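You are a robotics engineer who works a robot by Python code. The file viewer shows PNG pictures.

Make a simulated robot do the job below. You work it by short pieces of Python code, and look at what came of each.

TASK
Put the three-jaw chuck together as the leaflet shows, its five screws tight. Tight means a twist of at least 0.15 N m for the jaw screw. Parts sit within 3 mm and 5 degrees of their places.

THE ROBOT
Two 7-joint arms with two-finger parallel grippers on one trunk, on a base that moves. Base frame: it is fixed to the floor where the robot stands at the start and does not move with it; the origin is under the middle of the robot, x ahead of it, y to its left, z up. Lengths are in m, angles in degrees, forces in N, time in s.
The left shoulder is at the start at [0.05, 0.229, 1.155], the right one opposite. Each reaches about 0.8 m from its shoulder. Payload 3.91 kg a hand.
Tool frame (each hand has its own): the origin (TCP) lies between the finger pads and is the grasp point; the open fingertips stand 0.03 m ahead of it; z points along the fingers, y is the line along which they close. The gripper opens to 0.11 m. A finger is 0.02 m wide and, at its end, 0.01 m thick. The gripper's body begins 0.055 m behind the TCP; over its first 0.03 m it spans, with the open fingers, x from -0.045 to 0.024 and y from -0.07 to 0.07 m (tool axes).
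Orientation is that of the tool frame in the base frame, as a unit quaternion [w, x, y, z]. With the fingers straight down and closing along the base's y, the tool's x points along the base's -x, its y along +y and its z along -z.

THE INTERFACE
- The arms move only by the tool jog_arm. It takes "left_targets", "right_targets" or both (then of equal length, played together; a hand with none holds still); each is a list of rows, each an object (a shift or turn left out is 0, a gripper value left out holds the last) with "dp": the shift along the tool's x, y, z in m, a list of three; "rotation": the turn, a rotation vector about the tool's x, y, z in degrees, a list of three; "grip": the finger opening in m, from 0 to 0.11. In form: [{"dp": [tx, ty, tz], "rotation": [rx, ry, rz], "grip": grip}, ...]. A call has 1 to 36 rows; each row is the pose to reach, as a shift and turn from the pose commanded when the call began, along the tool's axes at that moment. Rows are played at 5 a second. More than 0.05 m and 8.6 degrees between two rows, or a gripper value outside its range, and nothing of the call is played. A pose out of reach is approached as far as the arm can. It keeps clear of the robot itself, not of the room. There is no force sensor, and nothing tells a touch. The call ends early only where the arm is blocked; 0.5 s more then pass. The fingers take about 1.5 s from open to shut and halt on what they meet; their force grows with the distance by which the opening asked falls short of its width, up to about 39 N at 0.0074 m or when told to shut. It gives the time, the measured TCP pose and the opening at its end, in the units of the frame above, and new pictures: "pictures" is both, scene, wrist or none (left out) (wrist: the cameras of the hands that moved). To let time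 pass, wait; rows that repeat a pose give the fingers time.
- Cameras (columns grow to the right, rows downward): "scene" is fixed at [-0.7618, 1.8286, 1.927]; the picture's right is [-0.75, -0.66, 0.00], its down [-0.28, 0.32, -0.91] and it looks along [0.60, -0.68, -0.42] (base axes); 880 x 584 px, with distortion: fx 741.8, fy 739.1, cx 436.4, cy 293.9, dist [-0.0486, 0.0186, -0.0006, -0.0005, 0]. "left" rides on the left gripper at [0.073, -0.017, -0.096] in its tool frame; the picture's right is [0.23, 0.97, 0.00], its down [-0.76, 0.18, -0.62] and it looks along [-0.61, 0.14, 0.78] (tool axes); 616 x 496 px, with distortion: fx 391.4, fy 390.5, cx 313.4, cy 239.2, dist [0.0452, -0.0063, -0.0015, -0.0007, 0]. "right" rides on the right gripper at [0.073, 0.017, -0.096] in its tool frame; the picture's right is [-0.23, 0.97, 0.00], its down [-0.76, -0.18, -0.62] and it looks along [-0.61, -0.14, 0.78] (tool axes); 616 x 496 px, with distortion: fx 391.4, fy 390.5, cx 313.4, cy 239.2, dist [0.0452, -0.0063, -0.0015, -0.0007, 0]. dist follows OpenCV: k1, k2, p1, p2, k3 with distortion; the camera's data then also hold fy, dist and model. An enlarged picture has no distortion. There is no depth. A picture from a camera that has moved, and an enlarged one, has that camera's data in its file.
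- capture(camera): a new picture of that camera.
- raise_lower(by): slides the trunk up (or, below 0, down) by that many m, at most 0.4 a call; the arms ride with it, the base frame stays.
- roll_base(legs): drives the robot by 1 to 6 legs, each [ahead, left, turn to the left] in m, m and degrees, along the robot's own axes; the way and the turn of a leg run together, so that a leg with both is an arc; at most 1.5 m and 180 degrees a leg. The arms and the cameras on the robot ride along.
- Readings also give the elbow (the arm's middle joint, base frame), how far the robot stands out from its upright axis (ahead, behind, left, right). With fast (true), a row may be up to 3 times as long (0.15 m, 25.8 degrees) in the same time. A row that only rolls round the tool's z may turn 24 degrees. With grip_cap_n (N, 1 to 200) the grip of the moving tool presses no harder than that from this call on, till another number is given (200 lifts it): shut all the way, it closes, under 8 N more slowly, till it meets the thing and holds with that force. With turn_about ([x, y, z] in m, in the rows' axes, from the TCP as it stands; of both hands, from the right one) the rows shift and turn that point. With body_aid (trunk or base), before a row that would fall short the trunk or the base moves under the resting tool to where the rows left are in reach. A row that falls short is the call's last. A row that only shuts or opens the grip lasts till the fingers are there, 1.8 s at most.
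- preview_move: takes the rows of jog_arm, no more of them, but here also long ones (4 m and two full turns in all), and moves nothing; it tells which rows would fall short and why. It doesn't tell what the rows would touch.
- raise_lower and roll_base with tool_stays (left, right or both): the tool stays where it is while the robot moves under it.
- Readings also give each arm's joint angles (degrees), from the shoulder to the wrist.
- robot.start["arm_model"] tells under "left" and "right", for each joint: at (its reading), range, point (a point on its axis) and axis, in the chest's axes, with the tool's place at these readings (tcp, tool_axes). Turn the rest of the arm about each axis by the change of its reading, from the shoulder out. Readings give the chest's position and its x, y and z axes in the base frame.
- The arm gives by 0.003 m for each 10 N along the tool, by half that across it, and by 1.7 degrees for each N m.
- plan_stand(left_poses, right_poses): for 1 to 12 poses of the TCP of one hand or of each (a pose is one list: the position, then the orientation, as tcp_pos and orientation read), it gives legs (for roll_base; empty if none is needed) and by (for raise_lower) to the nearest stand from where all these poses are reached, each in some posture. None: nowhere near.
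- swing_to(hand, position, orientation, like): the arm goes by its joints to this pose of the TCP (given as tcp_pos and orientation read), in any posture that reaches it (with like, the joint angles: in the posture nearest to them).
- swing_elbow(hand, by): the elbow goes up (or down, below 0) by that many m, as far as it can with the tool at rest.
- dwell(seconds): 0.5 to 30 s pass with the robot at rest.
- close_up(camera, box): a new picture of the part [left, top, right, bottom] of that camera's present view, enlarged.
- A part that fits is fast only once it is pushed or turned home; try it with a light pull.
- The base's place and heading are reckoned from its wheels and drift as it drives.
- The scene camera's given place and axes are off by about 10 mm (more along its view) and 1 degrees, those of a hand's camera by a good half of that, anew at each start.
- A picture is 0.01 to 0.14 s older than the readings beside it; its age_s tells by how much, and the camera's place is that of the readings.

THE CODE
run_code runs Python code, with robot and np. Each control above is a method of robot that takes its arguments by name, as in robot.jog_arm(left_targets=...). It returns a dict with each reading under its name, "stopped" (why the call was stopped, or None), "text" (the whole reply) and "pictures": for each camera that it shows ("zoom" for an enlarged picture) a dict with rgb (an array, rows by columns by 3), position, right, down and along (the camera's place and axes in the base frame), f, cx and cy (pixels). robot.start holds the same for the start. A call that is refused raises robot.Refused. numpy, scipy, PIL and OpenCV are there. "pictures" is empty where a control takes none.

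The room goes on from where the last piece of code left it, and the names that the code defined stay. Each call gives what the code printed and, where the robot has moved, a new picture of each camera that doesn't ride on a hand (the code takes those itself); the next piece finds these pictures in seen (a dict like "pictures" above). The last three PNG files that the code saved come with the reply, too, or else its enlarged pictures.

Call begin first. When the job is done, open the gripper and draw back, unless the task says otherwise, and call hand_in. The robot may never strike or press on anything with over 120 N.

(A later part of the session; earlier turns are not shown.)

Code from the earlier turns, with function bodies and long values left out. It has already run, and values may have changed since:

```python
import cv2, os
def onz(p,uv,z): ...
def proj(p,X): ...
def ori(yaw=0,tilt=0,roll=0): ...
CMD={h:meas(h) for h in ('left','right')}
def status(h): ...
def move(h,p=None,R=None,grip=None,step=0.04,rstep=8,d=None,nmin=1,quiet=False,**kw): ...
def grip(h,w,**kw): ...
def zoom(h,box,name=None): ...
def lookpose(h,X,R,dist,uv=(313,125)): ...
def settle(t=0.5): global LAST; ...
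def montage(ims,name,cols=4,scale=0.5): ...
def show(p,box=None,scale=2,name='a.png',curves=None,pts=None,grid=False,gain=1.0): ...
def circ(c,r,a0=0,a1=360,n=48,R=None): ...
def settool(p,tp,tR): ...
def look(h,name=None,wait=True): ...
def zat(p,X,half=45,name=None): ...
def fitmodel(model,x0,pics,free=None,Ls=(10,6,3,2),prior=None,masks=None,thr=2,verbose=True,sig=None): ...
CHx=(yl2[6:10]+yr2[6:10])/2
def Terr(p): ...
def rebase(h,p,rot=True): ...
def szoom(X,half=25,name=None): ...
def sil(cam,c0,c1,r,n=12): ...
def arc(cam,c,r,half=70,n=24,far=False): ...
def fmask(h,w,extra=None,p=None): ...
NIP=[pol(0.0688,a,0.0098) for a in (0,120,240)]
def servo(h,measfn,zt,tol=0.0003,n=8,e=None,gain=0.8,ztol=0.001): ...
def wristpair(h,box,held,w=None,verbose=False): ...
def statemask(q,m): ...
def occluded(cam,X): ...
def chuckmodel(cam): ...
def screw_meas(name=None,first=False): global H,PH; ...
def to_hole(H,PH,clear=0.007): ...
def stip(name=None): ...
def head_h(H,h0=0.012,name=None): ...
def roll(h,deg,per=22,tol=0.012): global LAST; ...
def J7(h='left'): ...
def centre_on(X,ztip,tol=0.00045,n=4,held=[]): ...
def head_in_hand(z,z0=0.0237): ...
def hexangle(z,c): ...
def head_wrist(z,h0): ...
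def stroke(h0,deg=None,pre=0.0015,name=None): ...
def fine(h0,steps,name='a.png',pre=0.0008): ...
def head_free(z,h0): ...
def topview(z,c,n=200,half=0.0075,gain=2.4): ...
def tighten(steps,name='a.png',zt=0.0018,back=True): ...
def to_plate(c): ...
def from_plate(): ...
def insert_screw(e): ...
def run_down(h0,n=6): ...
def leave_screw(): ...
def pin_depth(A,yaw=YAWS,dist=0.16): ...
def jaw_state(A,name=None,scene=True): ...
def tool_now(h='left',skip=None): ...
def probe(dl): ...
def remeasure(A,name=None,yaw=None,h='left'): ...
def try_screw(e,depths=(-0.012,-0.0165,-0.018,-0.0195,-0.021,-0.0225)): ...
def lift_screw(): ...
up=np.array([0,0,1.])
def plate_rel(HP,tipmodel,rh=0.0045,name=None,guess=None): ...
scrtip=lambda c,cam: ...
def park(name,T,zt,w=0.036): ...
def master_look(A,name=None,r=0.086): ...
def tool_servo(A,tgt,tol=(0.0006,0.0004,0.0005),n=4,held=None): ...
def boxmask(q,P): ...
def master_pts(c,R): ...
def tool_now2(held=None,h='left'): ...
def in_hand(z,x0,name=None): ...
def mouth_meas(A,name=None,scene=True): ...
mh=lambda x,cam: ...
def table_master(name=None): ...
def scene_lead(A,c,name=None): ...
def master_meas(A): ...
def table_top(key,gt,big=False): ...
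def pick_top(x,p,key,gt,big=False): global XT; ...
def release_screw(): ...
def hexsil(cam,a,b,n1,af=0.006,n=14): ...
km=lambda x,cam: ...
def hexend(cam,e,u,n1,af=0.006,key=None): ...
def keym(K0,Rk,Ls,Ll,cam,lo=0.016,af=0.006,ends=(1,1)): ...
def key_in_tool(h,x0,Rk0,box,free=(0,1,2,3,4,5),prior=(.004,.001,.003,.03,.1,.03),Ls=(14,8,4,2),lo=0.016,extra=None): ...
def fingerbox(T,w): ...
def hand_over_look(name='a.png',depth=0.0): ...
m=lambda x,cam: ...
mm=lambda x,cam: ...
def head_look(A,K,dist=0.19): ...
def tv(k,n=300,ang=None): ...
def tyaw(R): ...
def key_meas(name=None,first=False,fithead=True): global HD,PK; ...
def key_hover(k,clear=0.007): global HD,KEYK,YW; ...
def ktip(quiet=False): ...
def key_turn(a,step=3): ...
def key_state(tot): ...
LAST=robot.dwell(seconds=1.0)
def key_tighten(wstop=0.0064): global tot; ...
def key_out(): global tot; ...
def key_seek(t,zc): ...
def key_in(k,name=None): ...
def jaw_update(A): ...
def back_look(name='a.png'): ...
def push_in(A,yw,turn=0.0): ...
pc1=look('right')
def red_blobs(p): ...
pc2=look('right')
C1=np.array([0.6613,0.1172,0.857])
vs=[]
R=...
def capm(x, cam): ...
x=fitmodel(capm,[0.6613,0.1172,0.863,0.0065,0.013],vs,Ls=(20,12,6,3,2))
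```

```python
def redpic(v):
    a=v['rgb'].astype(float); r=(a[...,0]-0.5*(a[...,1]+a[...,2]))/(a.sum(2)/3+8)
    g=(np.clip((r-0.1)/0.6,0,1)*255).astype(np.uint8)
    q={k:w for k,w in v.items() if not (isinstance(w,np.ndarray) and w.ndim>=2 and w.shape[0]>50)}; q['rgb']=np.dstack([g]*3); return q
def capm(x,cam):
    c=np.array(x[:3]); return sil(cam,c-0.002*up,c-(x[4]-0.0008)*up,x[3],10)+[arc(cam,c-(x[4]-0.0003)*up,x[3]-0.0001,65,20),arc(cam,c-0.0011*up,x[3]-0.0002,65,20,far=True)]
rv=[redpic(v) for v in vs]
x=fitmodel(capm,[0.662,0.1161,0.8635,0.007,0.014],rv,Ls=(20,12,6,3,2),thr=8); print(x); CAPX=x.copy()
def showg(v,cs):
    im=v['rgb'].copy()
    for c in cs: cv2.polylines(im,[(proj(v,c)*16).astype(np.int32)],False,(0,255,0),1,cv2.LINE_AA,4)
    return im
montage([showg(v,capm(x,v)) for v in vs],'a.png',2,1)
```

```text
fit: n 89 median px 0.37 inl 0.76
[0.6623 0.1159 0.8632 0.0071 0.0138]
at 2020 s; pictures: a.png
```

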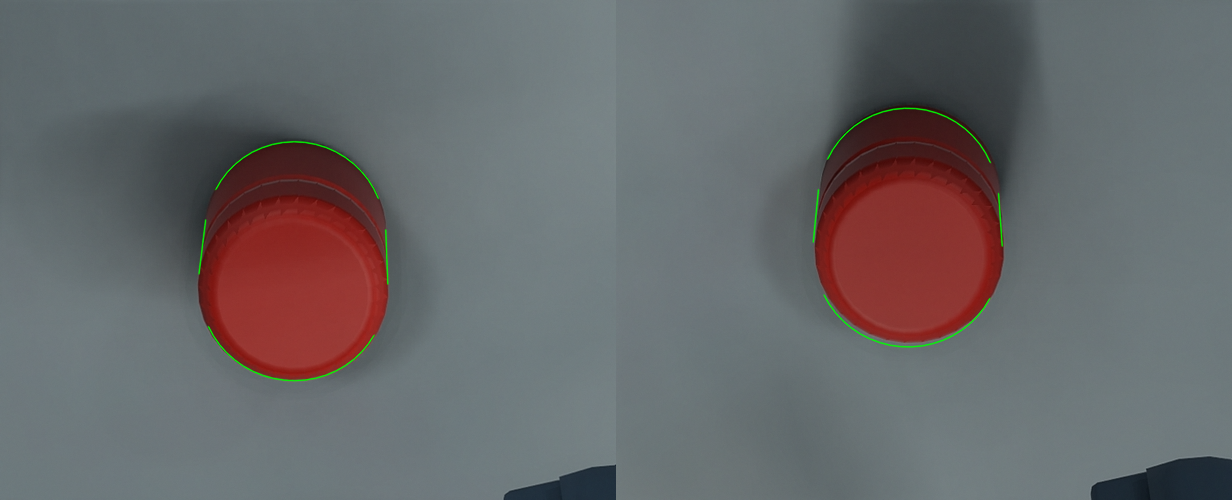

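```python
CAPD=[0.00705,0.014]
def find_cap(c,h='right'):
    p=look(h); z=zat(p,np.array(c)-[0,0,0.006],45); q=redpic(z)
    m=(q['rgb'][...,0]>128).astype(np.uint8); n,lab,st,cen=cv2.connectedComponentsWithStats(m); k=1+np.argmax(st[1:,4])
    c1=onz(z,cen[k],0.857); c1[2]=0.864
    fm=fmask(h,LAST[h+'_grip_width'],None,z)
    x=fitmodel(capm,list(c1)+CAPD,[q],free=[0,1],Ls=(14,8,4,2),thr=8,masks=[fm],verbose=False)
    print('cap',x[:3],'in tool',np.round(p['T'][1].T@(x[:3]-p['T'][0])*1000,2)); return x[:3],p,showg(z,capm(x,z))
def pick_cap(c,yaw,h='right'):
    R=ori(yaw); move(h,[c[0],c[1],0.93],R,grip=0.026,quiet=True); settle(0.5)
    c,p,a=find_cap([c[0],c[1],0.864]); rebase(h,p)
    move(h,[c[0],c[1],0.900],R,step=0.012,quiet=True)
    c,p,b=find_cap(c); rebase(h,p)
    move(h,[c[0],c[1],0.8862],R,step=0.006,quiet=True)
    c,p,b=find_cap(c); g=p['T'][1].T@(c-p['T'][0])
    if abs(g[0])>0.0012 or abs(g[1])>0.0012: move(h,d=p['T'][1]@[g[0]*.7,g[1]*.7,0],quiet=True); c,p,b=find_cap(c); g=p['T'][1].T@(c-p['T'][0])
    grip(h,0.0,quiet=True); print('w',LAST[h+'_grip_width'])
    move(h,d=[0,0,0.04],step=0.01,quiet=True)
    p=look(h); z=zoom(h,[250,115,380,220]); settool(z,*p['T'])
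    montage([a,b,z],'a.png',3,0.7); return np.array([g[0],0,g[2]])
PC=pick_cap([0.6623,0.1159],90)
```

```text
cap [0.6621 0.1165 0.864 ] in tool [-1.04  1.2  65.03]
cap [0.6618 0.1166 0.864 ] in tool [-1.89  0.29 34.83]
cap [0.6616 0.1164 0.864 ] in tool [ 0.68 -0.16 21.83]
w 0.0131
at 2027 s; pictures: scene, a.png
```

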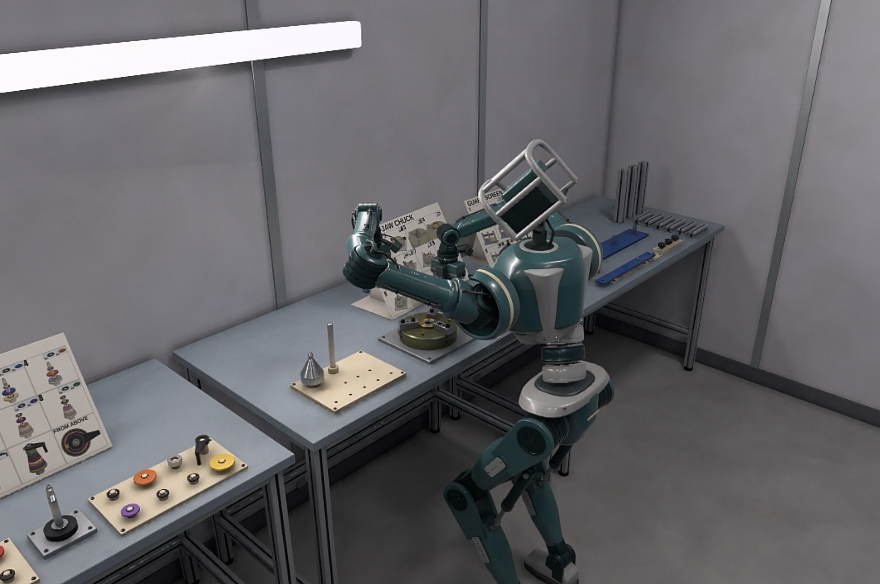

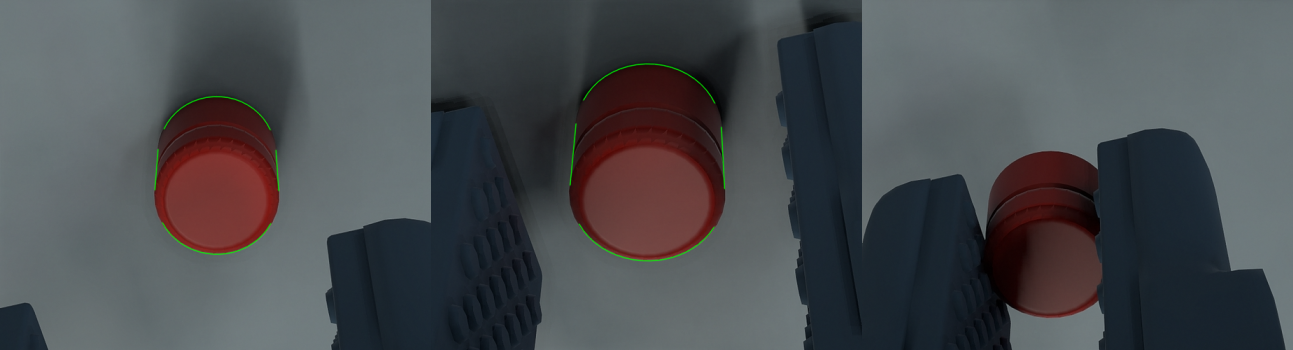

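```python
YR=131; heldC=[[(-0.008,0.009),(-0.008,0.008),(0.02,0.038)]]
NP=[0.0034,0.0105]
def nipm(x,cam):
    # base centre, radius, height
    c=np.array(x[:3]); cs=sil(cam,c+0.001*up,c+(x[4]-0.002)*up,x[3],10)+[arc(cam,c,x[3],60,12)]
    return cs
def to_nipple(i,clear=0.02):
    global NB
    NB=np.array([NIP[i][0],NIP[i][1],CHx[2]]); R=ori(YR); tgt=NB+[0,0,NP[1]+clear]-R@(PC+[0,0,0.014])
    p0=CMD['right'][0]; move('right',[p0[0],p0[1],0.995],quiet=True); move('right',[tgt[0],tgt[1],0.995],R,quiet=True); move('right',tgt,step=0.012)
def nip_meas(name='b.png'):
    global NB
    p,z=wristpair('right',[230,30,410,176],heldC,verbose=True); s=szoom(NB+[0,0,0.014],9)
    x=fitmodel(nipm,list(NB)+NP,[z,s],free=[0,1,3],Ls=(14,8,4,2),masks=[fmask('right',LAST['right_grip_width'],heldC,z),None]); print('nipple',x,np.round((x[:3]-NB)*1000,2))
    NB=x[:3].copy(); top=[circ(NB+[0,0,NP[1]],0.002)]
    montage([show(z,(150,150,450,400),2,None,nipm(x,z)+top,gain=1.3),show(s,(290,150,590,400),2,None,nipm(x,s)+top,gain=1.5)],name,2,1); return p
to_nipple(0); p=nip_meas()
```

```text
right t=2031 p=[0.6402 0.3161 0.9667] err_mm=[ 0.2  0.7 -1.1] rot_err=[-0.15 -0.06 -0.03] grip=0.0131 J=[102.9, 5.8, -103.3, 83.3, 104.4, -80.0, -55.8]
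refine [ 0.36  0.52 -1.1  -0.39 -0.22 -1.6 ] n [186, 10] med 0.2
fit: n 54 median px 0.26 inl 0.96
nipple [0.6402 0.3147 0.9015 0.0035 0.0105] [-0.28 -0.27  0.  ]
at 2031 s; pictures: scene, b.png
```

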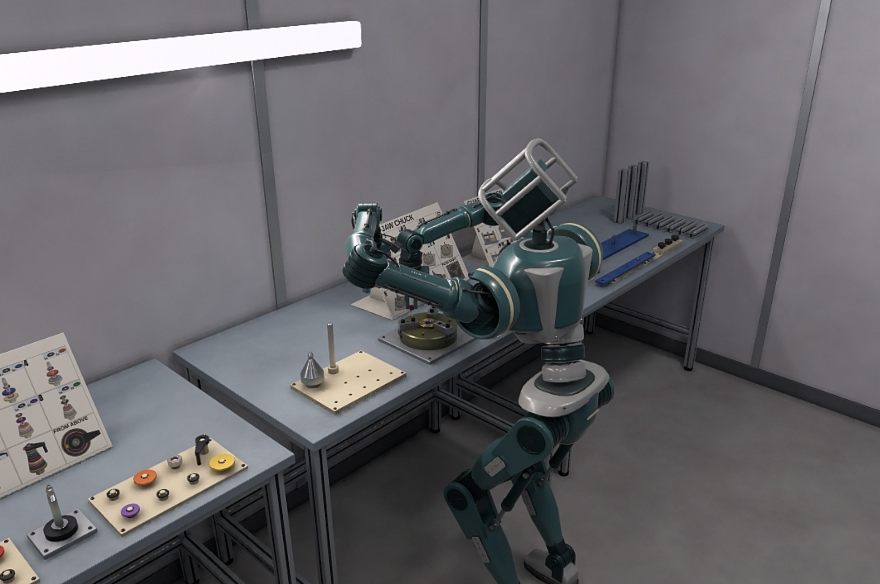

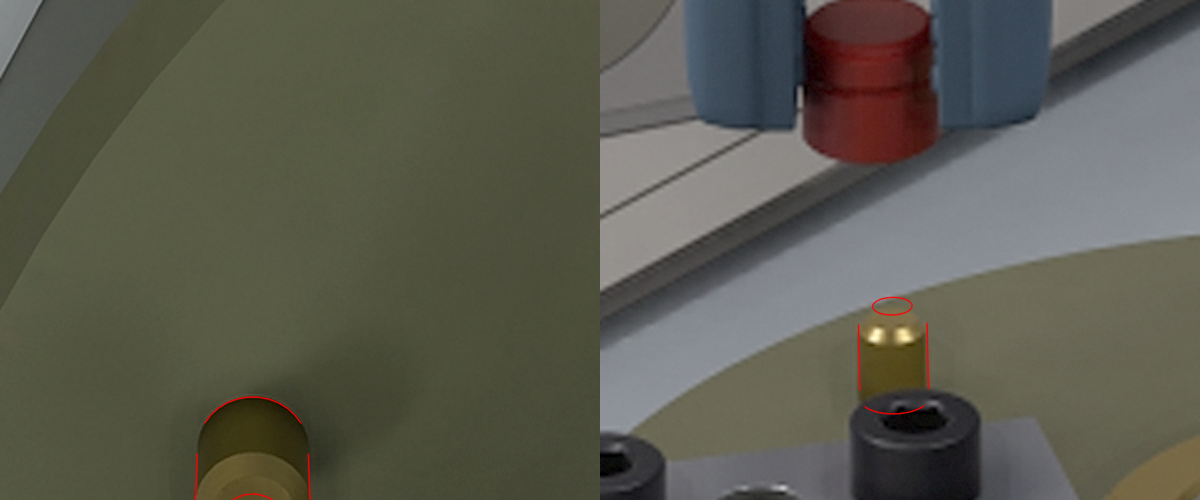

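```python
NP=[0.0035,0.0095]
def cap_meas(name=None,first=False):
    global PC
    p,z=wristpair('right',[230,60,410,206],heldC); tp,tR=p['T']; s=szoom(NB+[0,0,0.014],9)
    fm=cv2.erode(fmask('right',LAST['right_grip_width']-0.0005,None,z),np.ones((9,9),np.uint8))
    c0=tp+tR@PC
    def m(x,cam):
        c=np.array(x[:3]); r,hh=CAPD
        cs=[arc(cam,c-(hh-0.0003)*up,r-0.0001,75,30),arc(cam,c-0.0011*up,r-0.0002,55,20,far=True)]
        if cam.get('hand')=='scene': cs+=sil(cam,c-0.0105*up,c-0.0135*up,r,5)
        return cs
    xv=fitmodel(m,c0,[redpic(s),redpic(z)],Ls=(14,8,4,2) if first else (5,3,2),masks=[None,fm],prior=[.001]*3 if first else [.0003]*3,verbose=first,thr=8)
    if first: PC=tR.T@(xv-tp); print('PC',np.round(PC*1000,2))
    e=xv-CAPD[1]*up-NB-NP[1]*up
    print('rel',np.round(e*1000,2),'by wrist',np.round((e+c0-xv)*1000,2),'err',*Terr(p))
    if name: montage([cv2.resize(showg(z,m(xv,z)+nipm(list(NB)+NP,z))[200:450,150:450],None,fx=2,fy=2),cv2.resize(showg(s,m(xv,s)+nipm(list(NB)+NP,s))[170:420,290:590],None,fx=2,fy=2)],name,2,1)
    return e
rebase('right',p); R=ori(YR); move('right',NB+[0,0,NP[1]+0.006]-R@(PC+[0,0,0.014]),R,step=0.006,quiet=True)
e=cap_meas('a.png',True)
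```

```text
fit: n 62 median px 0.25 inl 0.82
PC [ 1.28  0.38 20.81]
rel [-0.9  -0.68  8.52] by wrist [-1.    0.02  7.5 ] err [-0.98  0.07  1.5 ] [-0.15  0.08  0.39]
at 2033 s; pictures: scene, a.png
```

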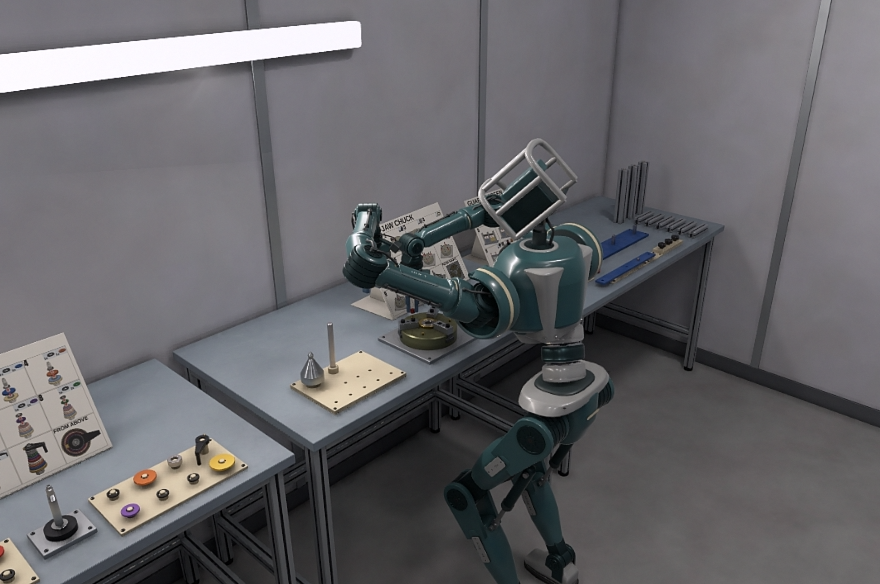

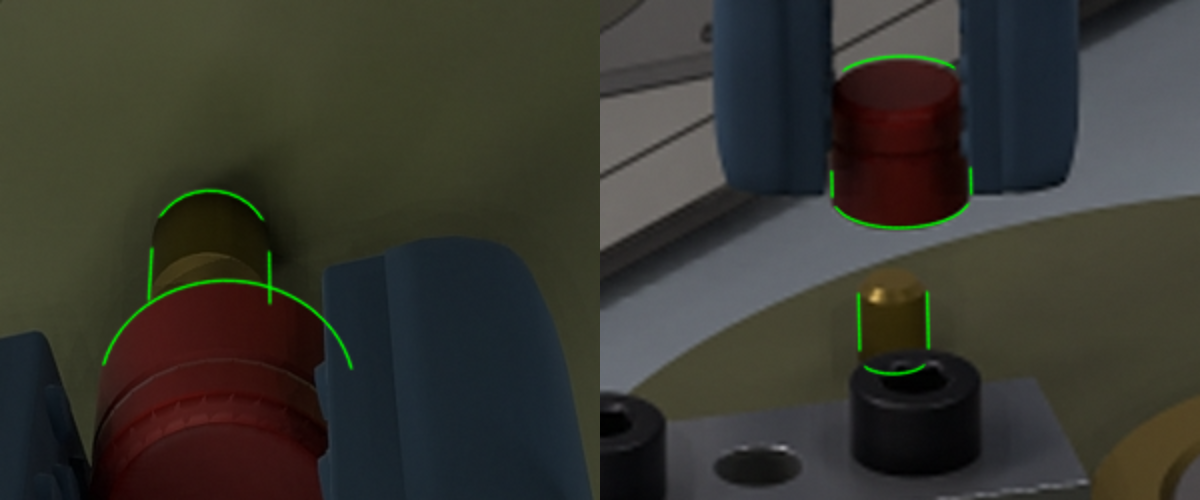

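```python
def ctip():
    p,z=wristpair('right',[230,60,410,206],heldC); c=p['T'][0]+p['T'][1]@PC-(CAPD[1]+NP[1])*up-NB
    print('cap',np.round(c*1000,2),'err',*Terr(p),LAST['right_grip_width']); return c,p,z
def put_cap(e,depths=(-0.002,-0.005,-0.008,-0.0105,-0.013,-0.016)):
    e=servo('right',cap_meas,0.002,e=e,tol=0.0007,n=5,gain=0.6)
    zc=e[2]; t=e; ims=[]
    for d_ in depths:
        k=0.5 if d_>-0.009 else 0
        move('right',d=[-t[0]*k,-t[1]*k,d_-zc],step=0.0015,quiet=True,tol=0.012); zc=d_; print(d_,end=' '); t,p,z=ctip()
        ims.append(show(szoom(NB+[0,0,0.014],9),(290,170,590,420),1,None,gain=1.6))
        if t[2]>-0.002 and d_<-0.004: break
    return t,zc,ims
t,zc,ims=put_cap(e); montage(ims,'a.png',3,1.3)
```

```text
rel [-0.27  0.12  1.17] by wrist [-0.18  0.08  1.49] err [-0.83  0.44  0.99] [-0.2  -0.01  0.42]
-0.002 cap [ 0.39 -0.63 -1.9 ] err [-0.37 -0.22  0.77] [-0.15  0.06  0.4 ] 0.0131
-0.005 cap [-0.03 -0.28 -5.11] err [-0.6  -0.17  0.57] [-0.18  0.04  0.42] 0.0131
-0.008 cap [-0.2   0.12 -7.94] err [-0.79  0.09  0.73] [-0.21  0.04  0.42] 0.0131
-0.0105 cap [-0.13  0.16 -8.57] err [-0.74  0.11  2.6 ] [-0.14 -0.03  0.37] 0.0131
-0.013 cap [-0.11  0.11 -8.59] err [-0.8   0.01  5.09] [-0.   -0.24  0.34] 0.0131
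-0.016 cap [-0.09  0.12 -8.67] err [-0.75  0.06  8.01] [-0.11 -0.16  0.37] 0.0131
at 2041 s; pictures: scene, a.png
```

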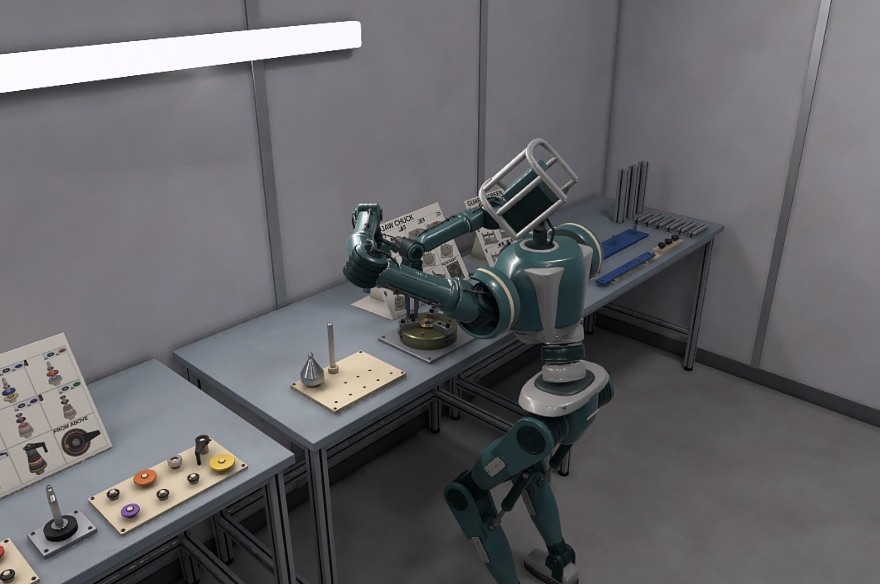

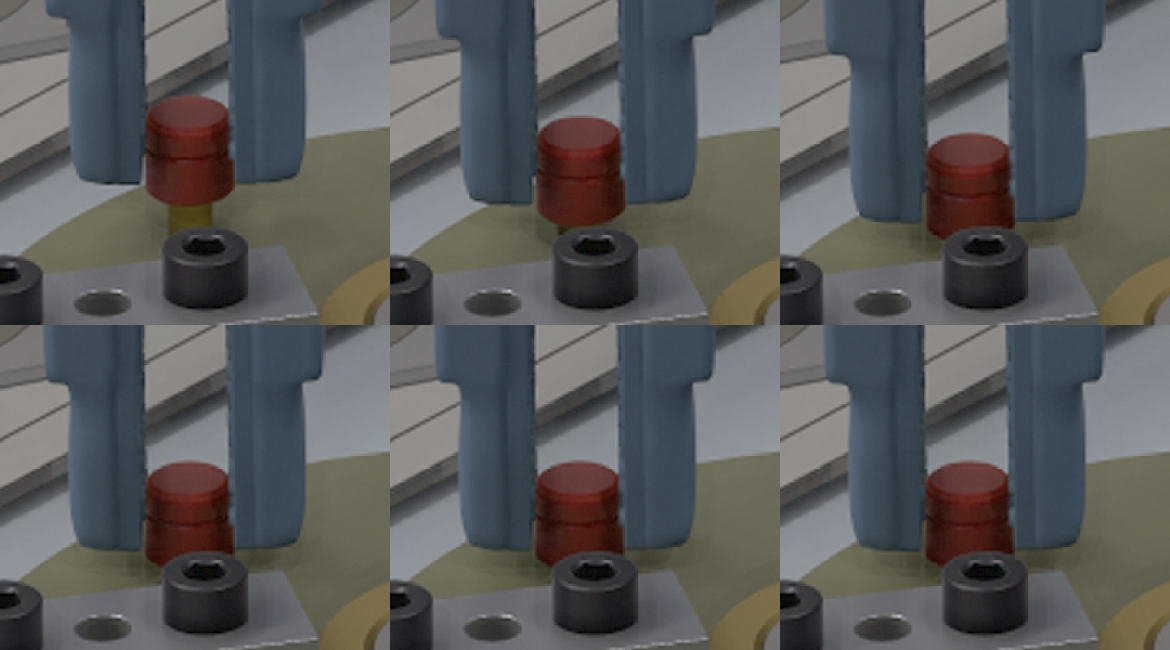

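```python
for d_ in (-0.009,-0.0075,-0.006):
    move('right',d=[0,0,d_-zc],step=0.003,quiet=True,tol=0.012); zc=d_; print(d_,end=' '); t,p,z=ctip()
for d_ in (-0.0125,-0.0098):
    move('right',d=[0,0,d_-zc],step=0.002,quiet=True,tol=0.012); zc=d_; print(d_,end=' '); t,p,z=ctip()
grip('right',0.026,quiet=True,tol=0.012); move('right',d=[0,0,0.035],step=0.012,quiet=True)
def cap_check(name='a.png'):
    p,z=wristpair('right',[240,60,400,190],[]); s=szoom(NB+[0,0,0.008],9)
    x=fitmodel(capm,list(NB+0.014*up)+CAPD,[redpic(z),redpic(s)],free=[0,1,2],Ls=(10,6,3,2),thr=8,verbose=False)
    print('cap top vs nipple base',np.round((x[:3]-NB)*1000,2)); rebase('right',p)
    montage([show(z,(150,130,450,380),2,None,gain=1.5),show(s,(290,170,590,420),2,None,gain=1.6)],name,2,1)
cap_check()
```

```text
-0.009 cap [ 0.   -0.2  -7.74] err [-0.61 -0.27  1.93] [-0.09 -0.04  0.38] 0.0131
-0.0075 cap [ 0.01 -0.21 -7.73] err [-0.6  -0.28  0.45] [-0.09 -0.02  0.39] 0.0131
-0.006 cap [ 0.01 -0.2  -7.73] err [-0.59 -0.27 -1.06] [-0.09  0.01  0.39] 0.0131
-0.0125 cap [-0.  -0.2 -7.7] err [-0.65 -0.26  5.47] [-0.1  -0.13  0.37] 0.0131
-0.0098 cap [-0.01 -0.19 -7.72] err [-0.64 -0.25  2.75] [-0.11 -0.08  0.39] 0.0131
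cap top vs nipple base [-0.01  0.03 15.68]
at 2049 s; pictures: scene, a.png
```

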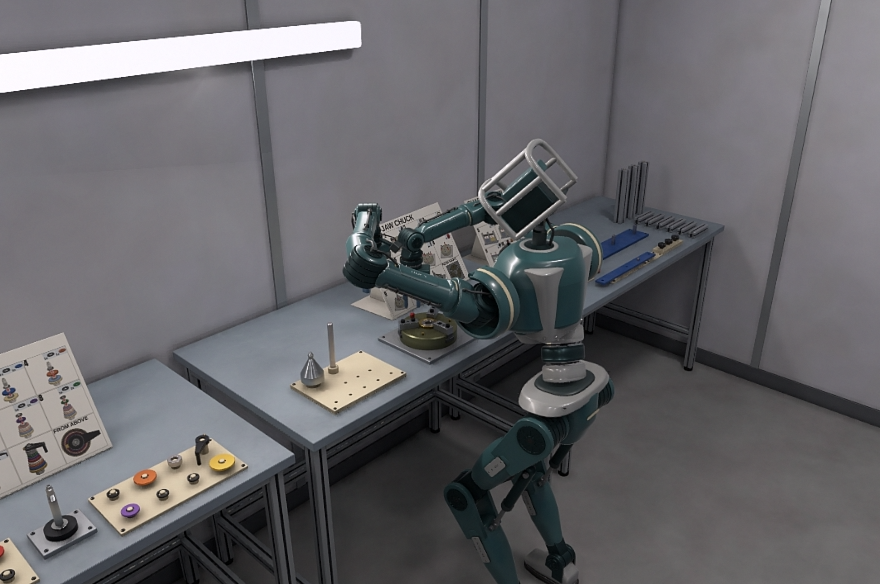

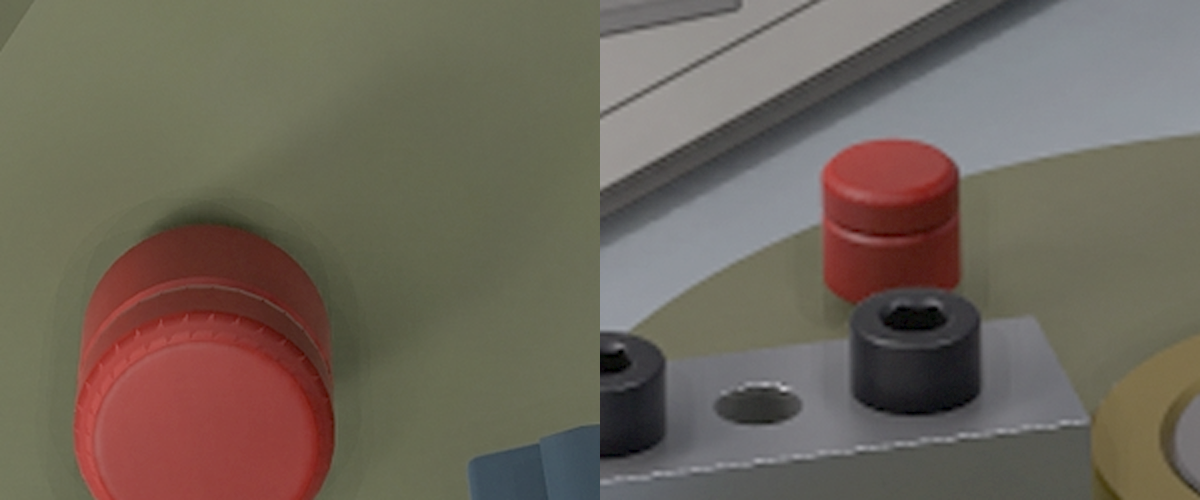

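```python
move('right',d=[0,0,0.03],quiet=True); move('right',[0.6425,0.10,0.995],ori(90),quiet=True)
PC=pick_cap([0.6425,0.0735],90)
to_nipple(2); p=nip_meas('c.png')
rebase('right',p); R=ori(YR); move('right',NB+[0,0,NP[1]+0.006]-R@(PC+[0,0,0.014]),R,step=0.006,quiet=True)
e=cap_meas('b.png',True)
```

```text
cap [0.6439 0.0735 0.864 ] in tool [ 0.17 -0.72 67.98]
cap [0.6425 0.0738 0.864 ] in tool [ 0.45 -0.41 33.4 ]
cap [0.6432 0.0733 0.864 ] in tool [ 0.31 -0.13 23.76]
w 0.0129
right t=2062 p=[0.5351 0.2586 0.9725] err_mm=[ 0.3 -1.1  3.7] rot_err=[0.2  0.16 0.33] grip=0.0129 J=[108.0, 19.0, -103.5, 114.7, 102.9, -76.2, -38.9]
refine [-0.87 -0.52 -2.44 -0.51  1.44  0.58] n [200, 10] med 0.2
fit: n 63 median px 0.14 inl 0.98
nipple [0.5351 0.2594 0.9015 0.0035 0.0095] [ 0.06 -0.07  0.  ]
fit: n 29 median px 0.26 inl 0.86
PC [-0.05  0.02 24.98]
rel [-0.07 -0.74  3.75] by wrist [ 0.17 -0.99  4.97] err [ 0.16 -0.9  -1.03] [-0.2  -0.03 -0.24]
at 2064 s; pictures: scene, a.png, c.png, b.png
```

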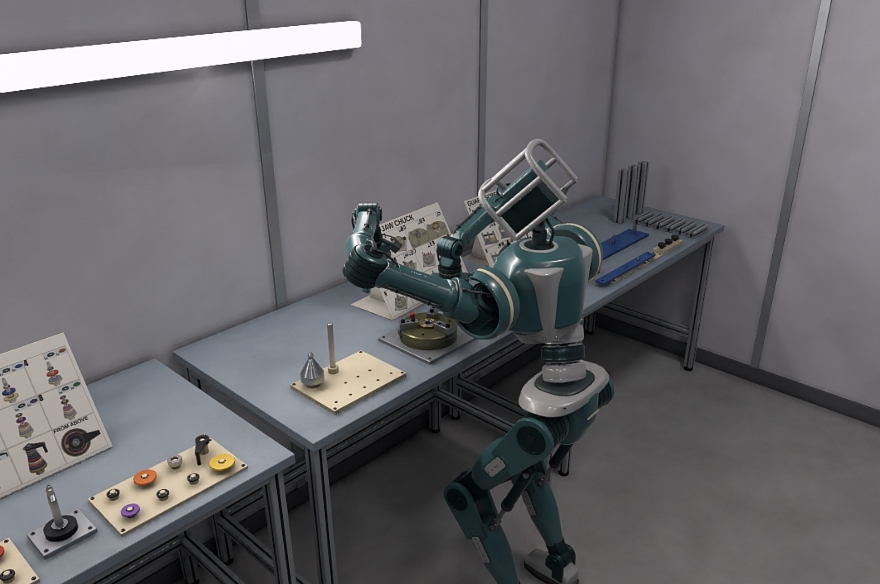

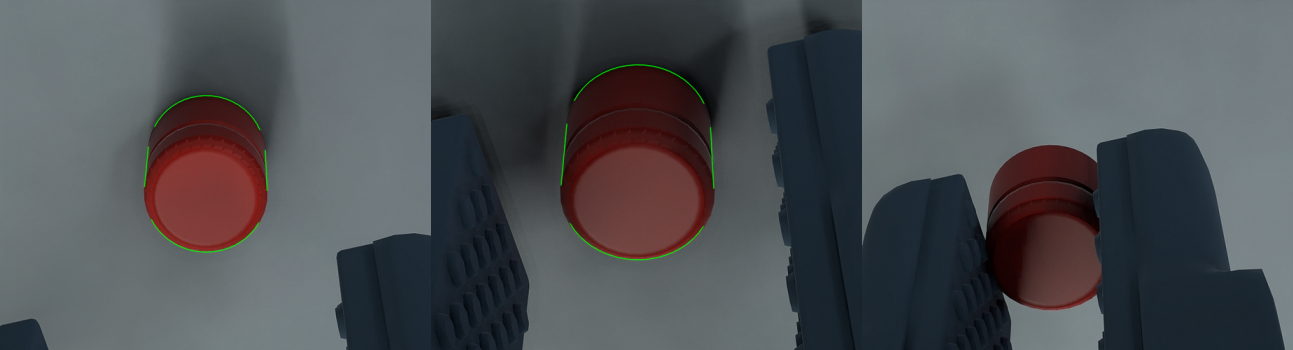

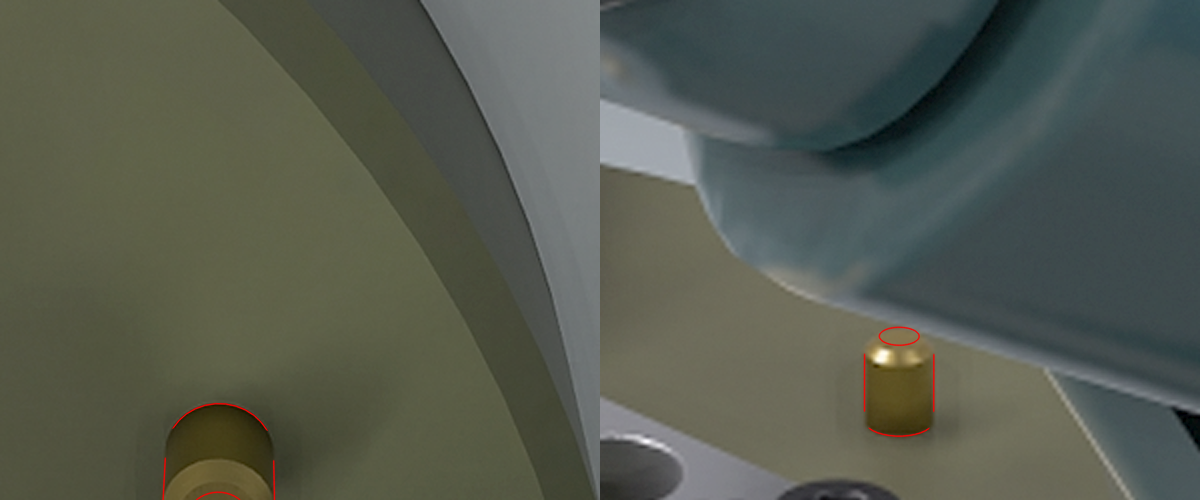

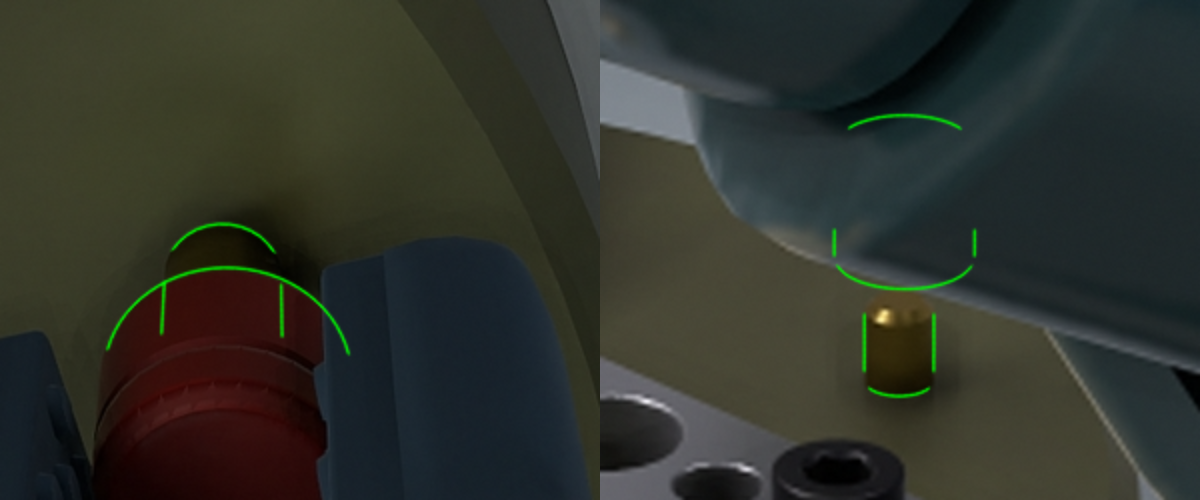

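```python
move('left',[0.63,0.57,1.18],ori(-2),quiet=True); r=robot.swing_elbow(hand='left',by=0.06); LAST=r; print(status('left'),LAST['left_elbow'],status('right'))
PC=np.array([0.0005,0.0,0.0235]); e=cap_meas('b.png',True)
```

```text
left t=2066 p=[0.6309 0.5708 1.1813] err_mm=[0.9 0.8 1.3] rot_err=[0.23 0.23 0.17] grip=0.0355 J=[151.9, 42.2, -138.0, 89.7, 130.8, -93.1, 27.4] [0.3644, 0.7027, 1.3461] right t=2066 p=[0.5351 0.259  0.9536] err_mm=[ 0.2 -0.6 -1.2] rot_err=[-0.05 -0.1  -0.18] grip=0.0129 J=[107.3, 18.1, -106.0, 114.7, 101.0, -74.1, -37.7]
fit: n 72 median px 0.33 inl 0.69
PC [ 1.09  0.39 22.65]
rel [ 0.42 -1.8   6.13] by wrist [ 0.32 -1.1   5.27] err [ 0.19 -0.87 -0.99] [-0.2  -0.02 -0.24]
at 2067 s; pictures: scene, b.png
```

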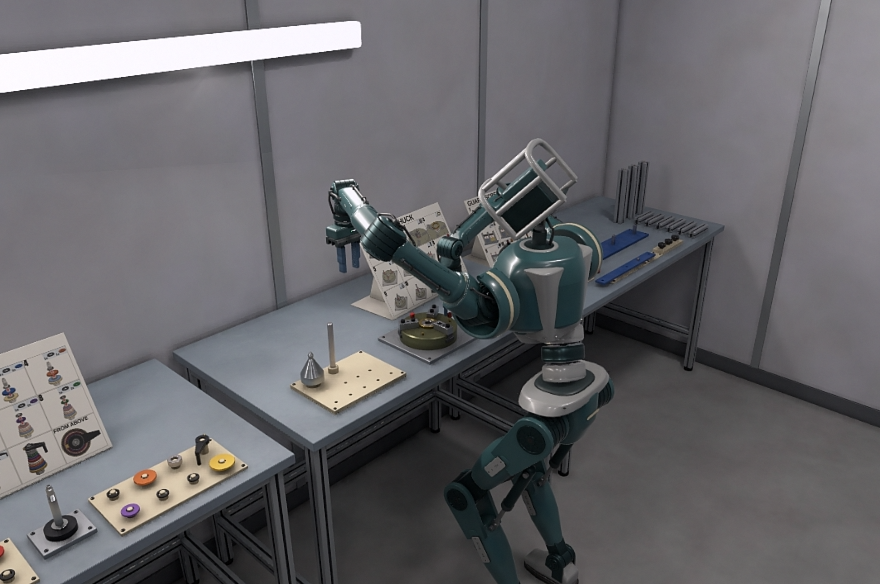

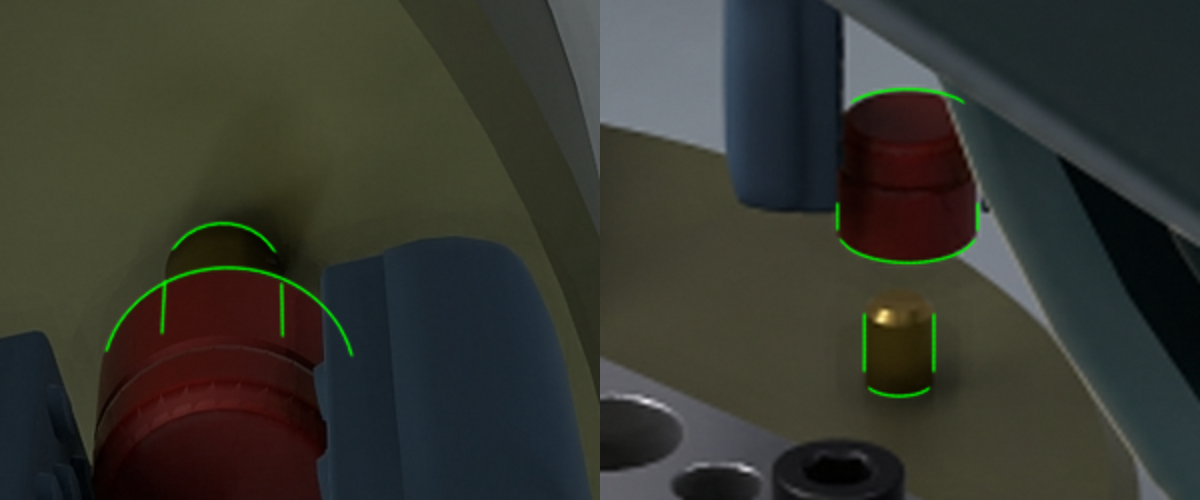

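```python
t,zc,ims=put_cap(e,(-0.002,-0.005,-0.0075))
def press_and_try(levels):
    global zc
    for d_ in levels:
        move('right',d=[0,0,d_-zc],step=0.0015,quiet=True,tol=0.014); zc=d_; LAST_=robot.dwell(seconds=0.6); print('push',d_,end=' '); t,p,z=ctip()
        move('right',d=[0,0,-0.0052-zc],step=0.003,quiet=True,tol=0.014); zc=-0.0052; print('pull',end=' '); t,p,z=ctip()
        if t[2]<-0.0068: return True
    return False
print(press_and_try((-0.0095,-0.0115,-0.0135,-0.016,-0.019)))
```

```text
rel [-0.22  0.43  3.03] by wrist [-0.17  0.43  3.05] err [ 0.04 -0.46  0.06] [-0.18  0.04 -0.2 ]
rel [0.36 1.14 0.8 ] by wrist [0.52 1.09 1.01] err [ 0.59  0.46 -0.94] [-0.18  0.01 -0.23]
rel [0.5  0.17 2.52] by wrist [0.52 0.14 2.56] err [ 0.81  0.2  -0.6 ] [-0.18  0.01 -0.22]
-0.002 cap [ 0.11 -0.64 -2.11] err [ 0.64 -0.51 -0.75] [-0.14 -0.01 -0.23] 0.0129
-0.005 cap [ 0.03 -0.43 -5.25] err [ 0.61 -0.6  -0.89] [-0.2  -0.01 -0.24] 0.0129
-0.0075 cap [ 0.06 -0.35 -7.7 ] err [ 0.66 -0.73 -0.84] [-0.2  -0.01 -0.23] 0.0129
push -0.0095 cap [ 0.07 -0.25 -8.54] err [ 0.66 -0.63  0.32] [-0.2  -0.02 -0.22] 0.0129
pull cap [-0.09 -0.27 -5.03] err [ 0.5  -0.66 -0.47] [-0.17 -0.04 -0.23] 0.0129
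push -0.0115 cap [-0.08  0.28 -8.74] err [ 0.47 -0.09  2.12] [-0.22 -0.14 -0.27] 0.0129
pull cap [-0.09  0.14 -5.94] err [ 0.5  -0.24 -1.38] [-0.2  -0.02 -0.23] 0.0129
push -0.0135 cap [ 0.01  0.17 -8.77] err [ 0.52 -0.13  4.08] [-0.41 -0.23 -0.3 ] 0.0129
pull cap [-0.04 -0.43 -5.24] err [ 0.5  -0.88 -0.68] [-0.04 -0.16 -0.26] 0.0129
push -0.016 cap [ 0.12  0.25 -9.04] err [ 0.56 -0.18  6.32] [-0.08 -0.42 -0.27] 0.0129
pull cap [ 0.1  -0.04 -4.9 ] err [ 0.64 -0.46 -0.34] [-0.09 -0.14 -0.25] 0.0129
push -0.019 cap [-0.03  0.21 -9.13] err [ 0.33 -0.25  9.23] [ 0.01 -0.62 -0.29] 0.0129
pull cap [-0.23  0.23 -5.02] err [ 0.27 -0.14 -0.46] [-0.22 -0.28 -0.27] 0.0129
False
at 2094 s; pictures: scene, 4942_zoom.png, 4947_zoom.png, 4951_zoom.png
```

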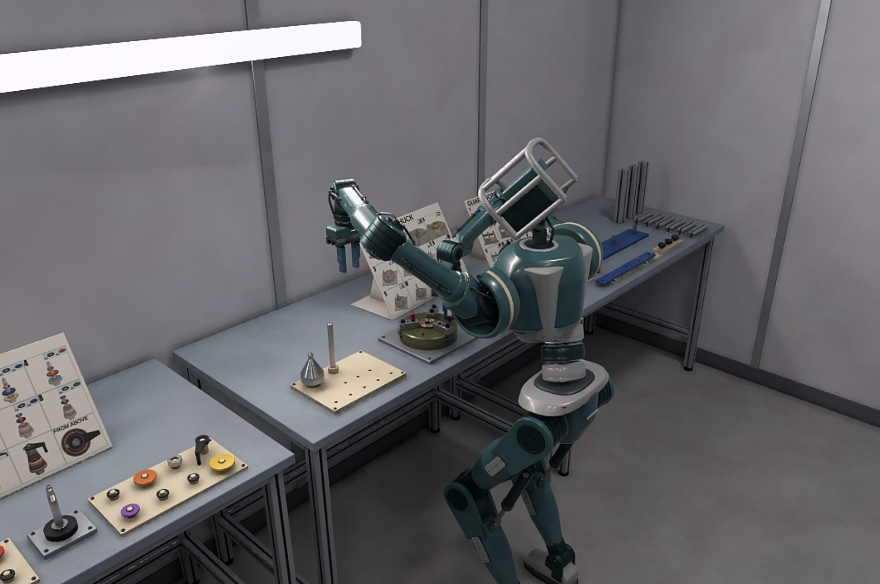

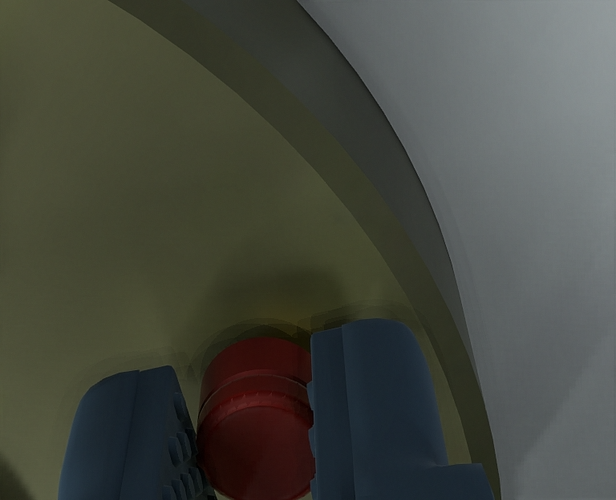

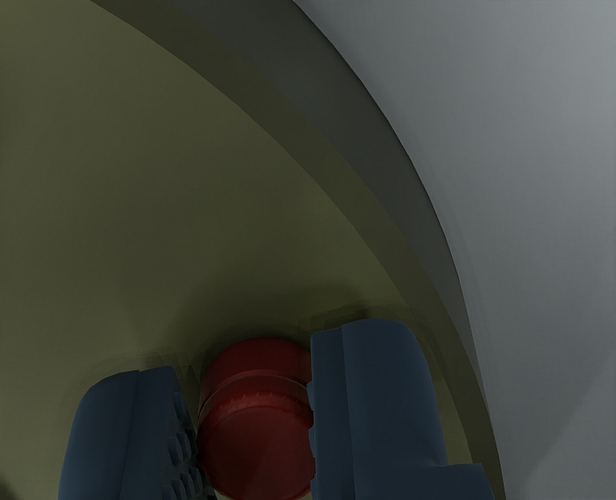

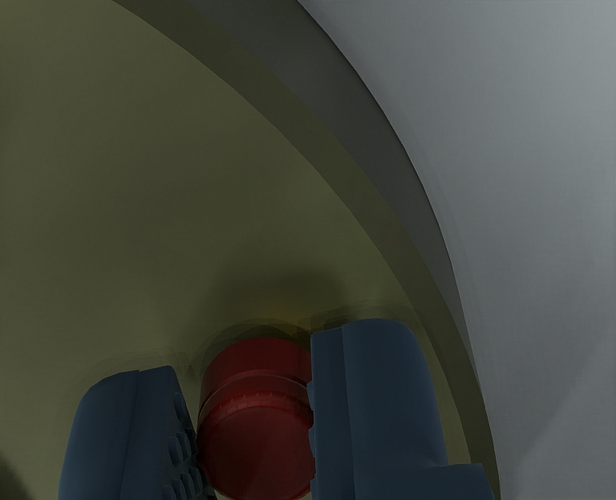

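```python
def goto_z(d_,step=0.0015,lab=''):
    global zc
    move('right',d=[0,0,d_-zc],step=step,quiet=True,tol=0.016); zc=d_; print(lab,d_,end=' '); return ctip()[0]
for d_ in (-0.008,-0.0105,-0.013,-0.016): t=goto_z(d_)
for d_ in (-0.009,-0.0075,-0.006): t=goto_z(d_,0.003)
show(szoom(NB+[0,0,0.008],9),(290,170,590,420),2,'a.png',gain=1.8)
```

```text
-0.008 cap [-0.11  0.02 -7.67] err [ 0.42 -0.41 -0.31] [-0.09 -0.19 -0.24] 0.0129
 -0.0105 cap [-0.03  0.03 -8.68] err [ 0.47 -0.4   1.18] [-0.08 -0.26 -0.28] 0.0129
 -0.013 cap [ 0.09  0.13 -8.84] err [ 0.57 -0.29  3.52] [-0.08 -0.31 -0.28] 0.0129
 -0.016 cap [-0.01  0.12 -8.98] err [ 0.39 -0.35  6.38] [ 0.01 -0.49 -0.29] 0.0129
 -0.009 cap [-0.38 -0.44 -8.39] err [ 0.11 -0.88 -0.03] [-0.04 -0.29 -0.27] 0.0129
 -0.0075 cap [-0.28 -0.4  -7.36] err [ 0.23 -0.82 -0.5 ] [-0.12 -0.24 -0.27] 0.0129
 -0.006 cap [-0.22 -0.35 -5.19] err [ 0.29 -0.77  0.17] [-0.1  -0.23 -0.28] 0.0129
at 2102 s; pictures: scene, a.png
```

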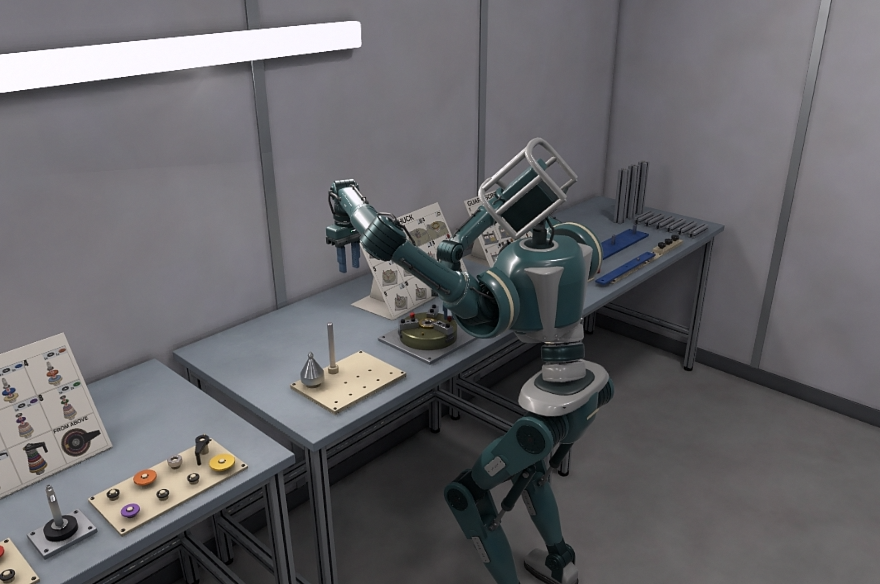

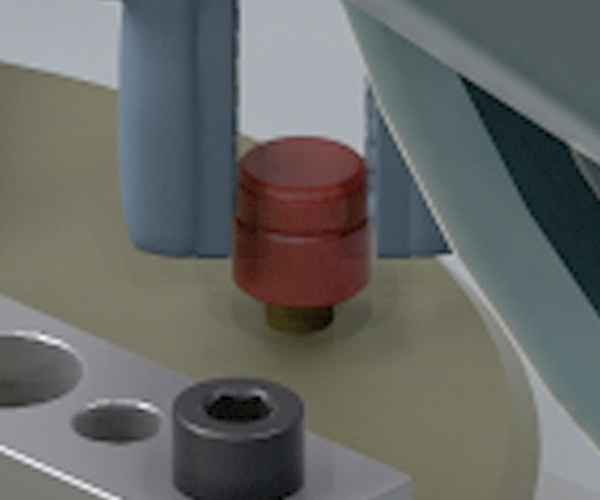

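```python
t=goto_z(-0.0095)
grip('right',0.026,quiet=True,tol=0.012); move('right',d=[0,0,0.035],step=0.012,quiet=True)
cap_check('a.png'); LAST=robot.dwell(seconds=3); cap_check('b.png')
```

```text
-0.0095 cap [-0.18 -0.02 -8.63] err [ 0.34 -0.44  0.23] [-0.11 -0.22 -0.24] 0.0129
cap top vs nipple base [-0.17  0.21 15.24]
cap top vs nipple base [-0.17  0.22 15.23]
at 2109 s; pictures: scene, a.png, b.png
```

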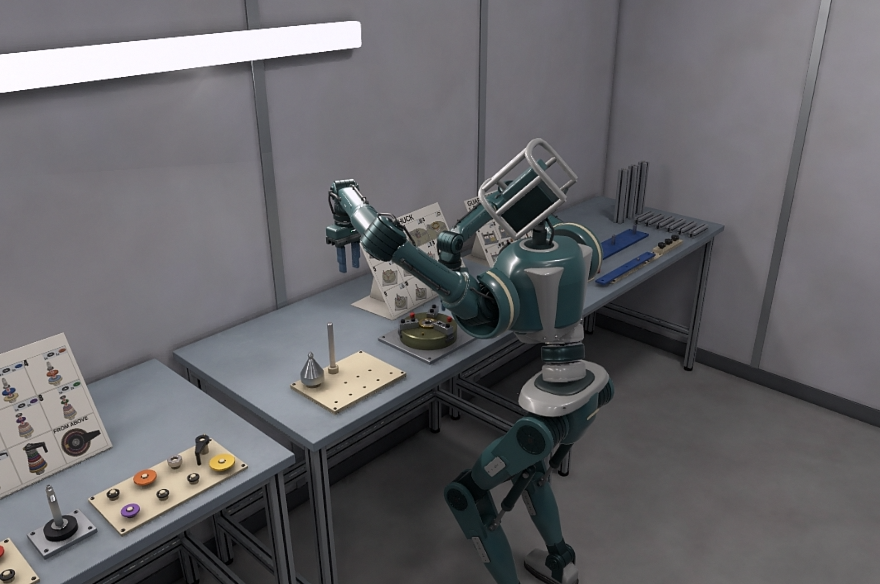

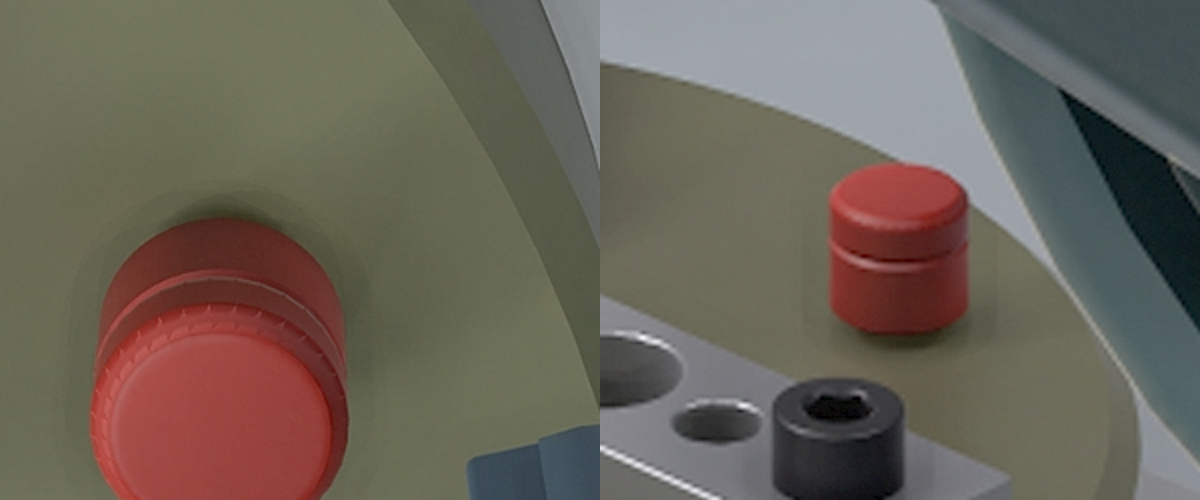

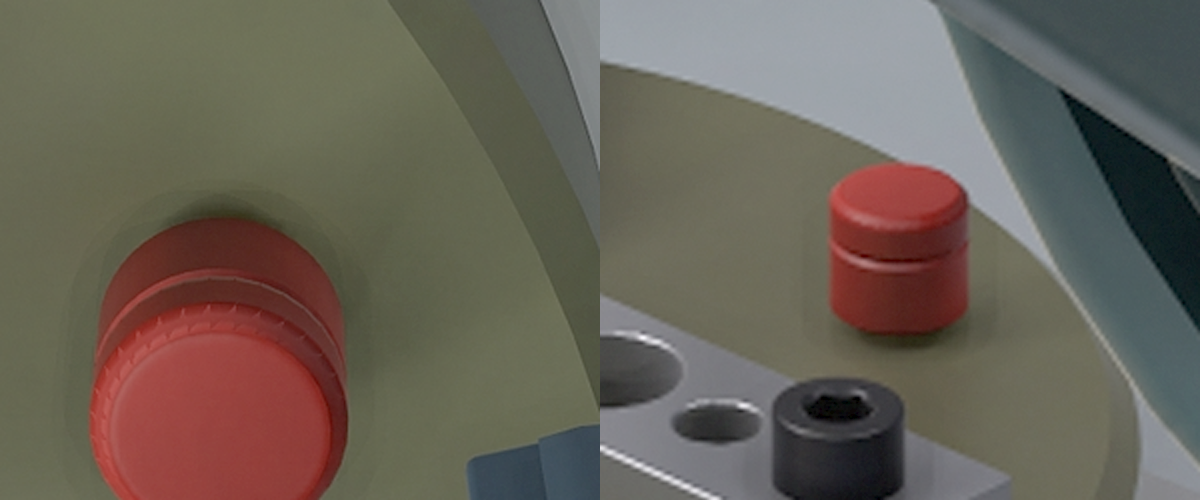

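```python
NB2=NB.copy(); NB=np.array([0.6402,0.3147,CHx[2]]); R=ori(YR)
move('right',[0.535,0.26,1.0],quiet=True); move('right',[NB[0],NB[1],1.0],R,quiet=True); move('right',NB+[0,0,0.0152+0.0215+0.028],R,step=0.015,quiet=True)
cap_check('a.png')
move('right',NB+[0,0,0.0152+0.0215],R,step=0.008,quiet=True)
p,z=wristpair('right',[230,60,410,206],heldC); print((p['T'][0]-NB)*1000)
grip('right',0.0,quiet=True); ims=[show(szoom(NB+[0,0,0.012],9),(290,170,590,420),1,None,gain=1.6)]
for i in range(3):
    move('right',d=[0,0,0.0015],quiet=True,tol=0.012); p,z=wristpair('right',[230,60,410,206],heldC); print((p['T'][0]-NB)*1000)
    ims.append(show(szoom(NB+[0,0,0.012],9),(290,170,590,420),1,None,gain=1.6))
montage(ims,'b.png',4,1.2)
```

```text
cap top vs nipple base [-0.09 -0.01 15.67]
[ 1.2052  1.1801 36.6401]
[ 0.3742  0.2657 36.7619]
[ 0.6792  0.5966 40.1322]
[ 0.549   0.5588 41.2108]
at 2117 s; pictures: scene, a.png, b.png
```

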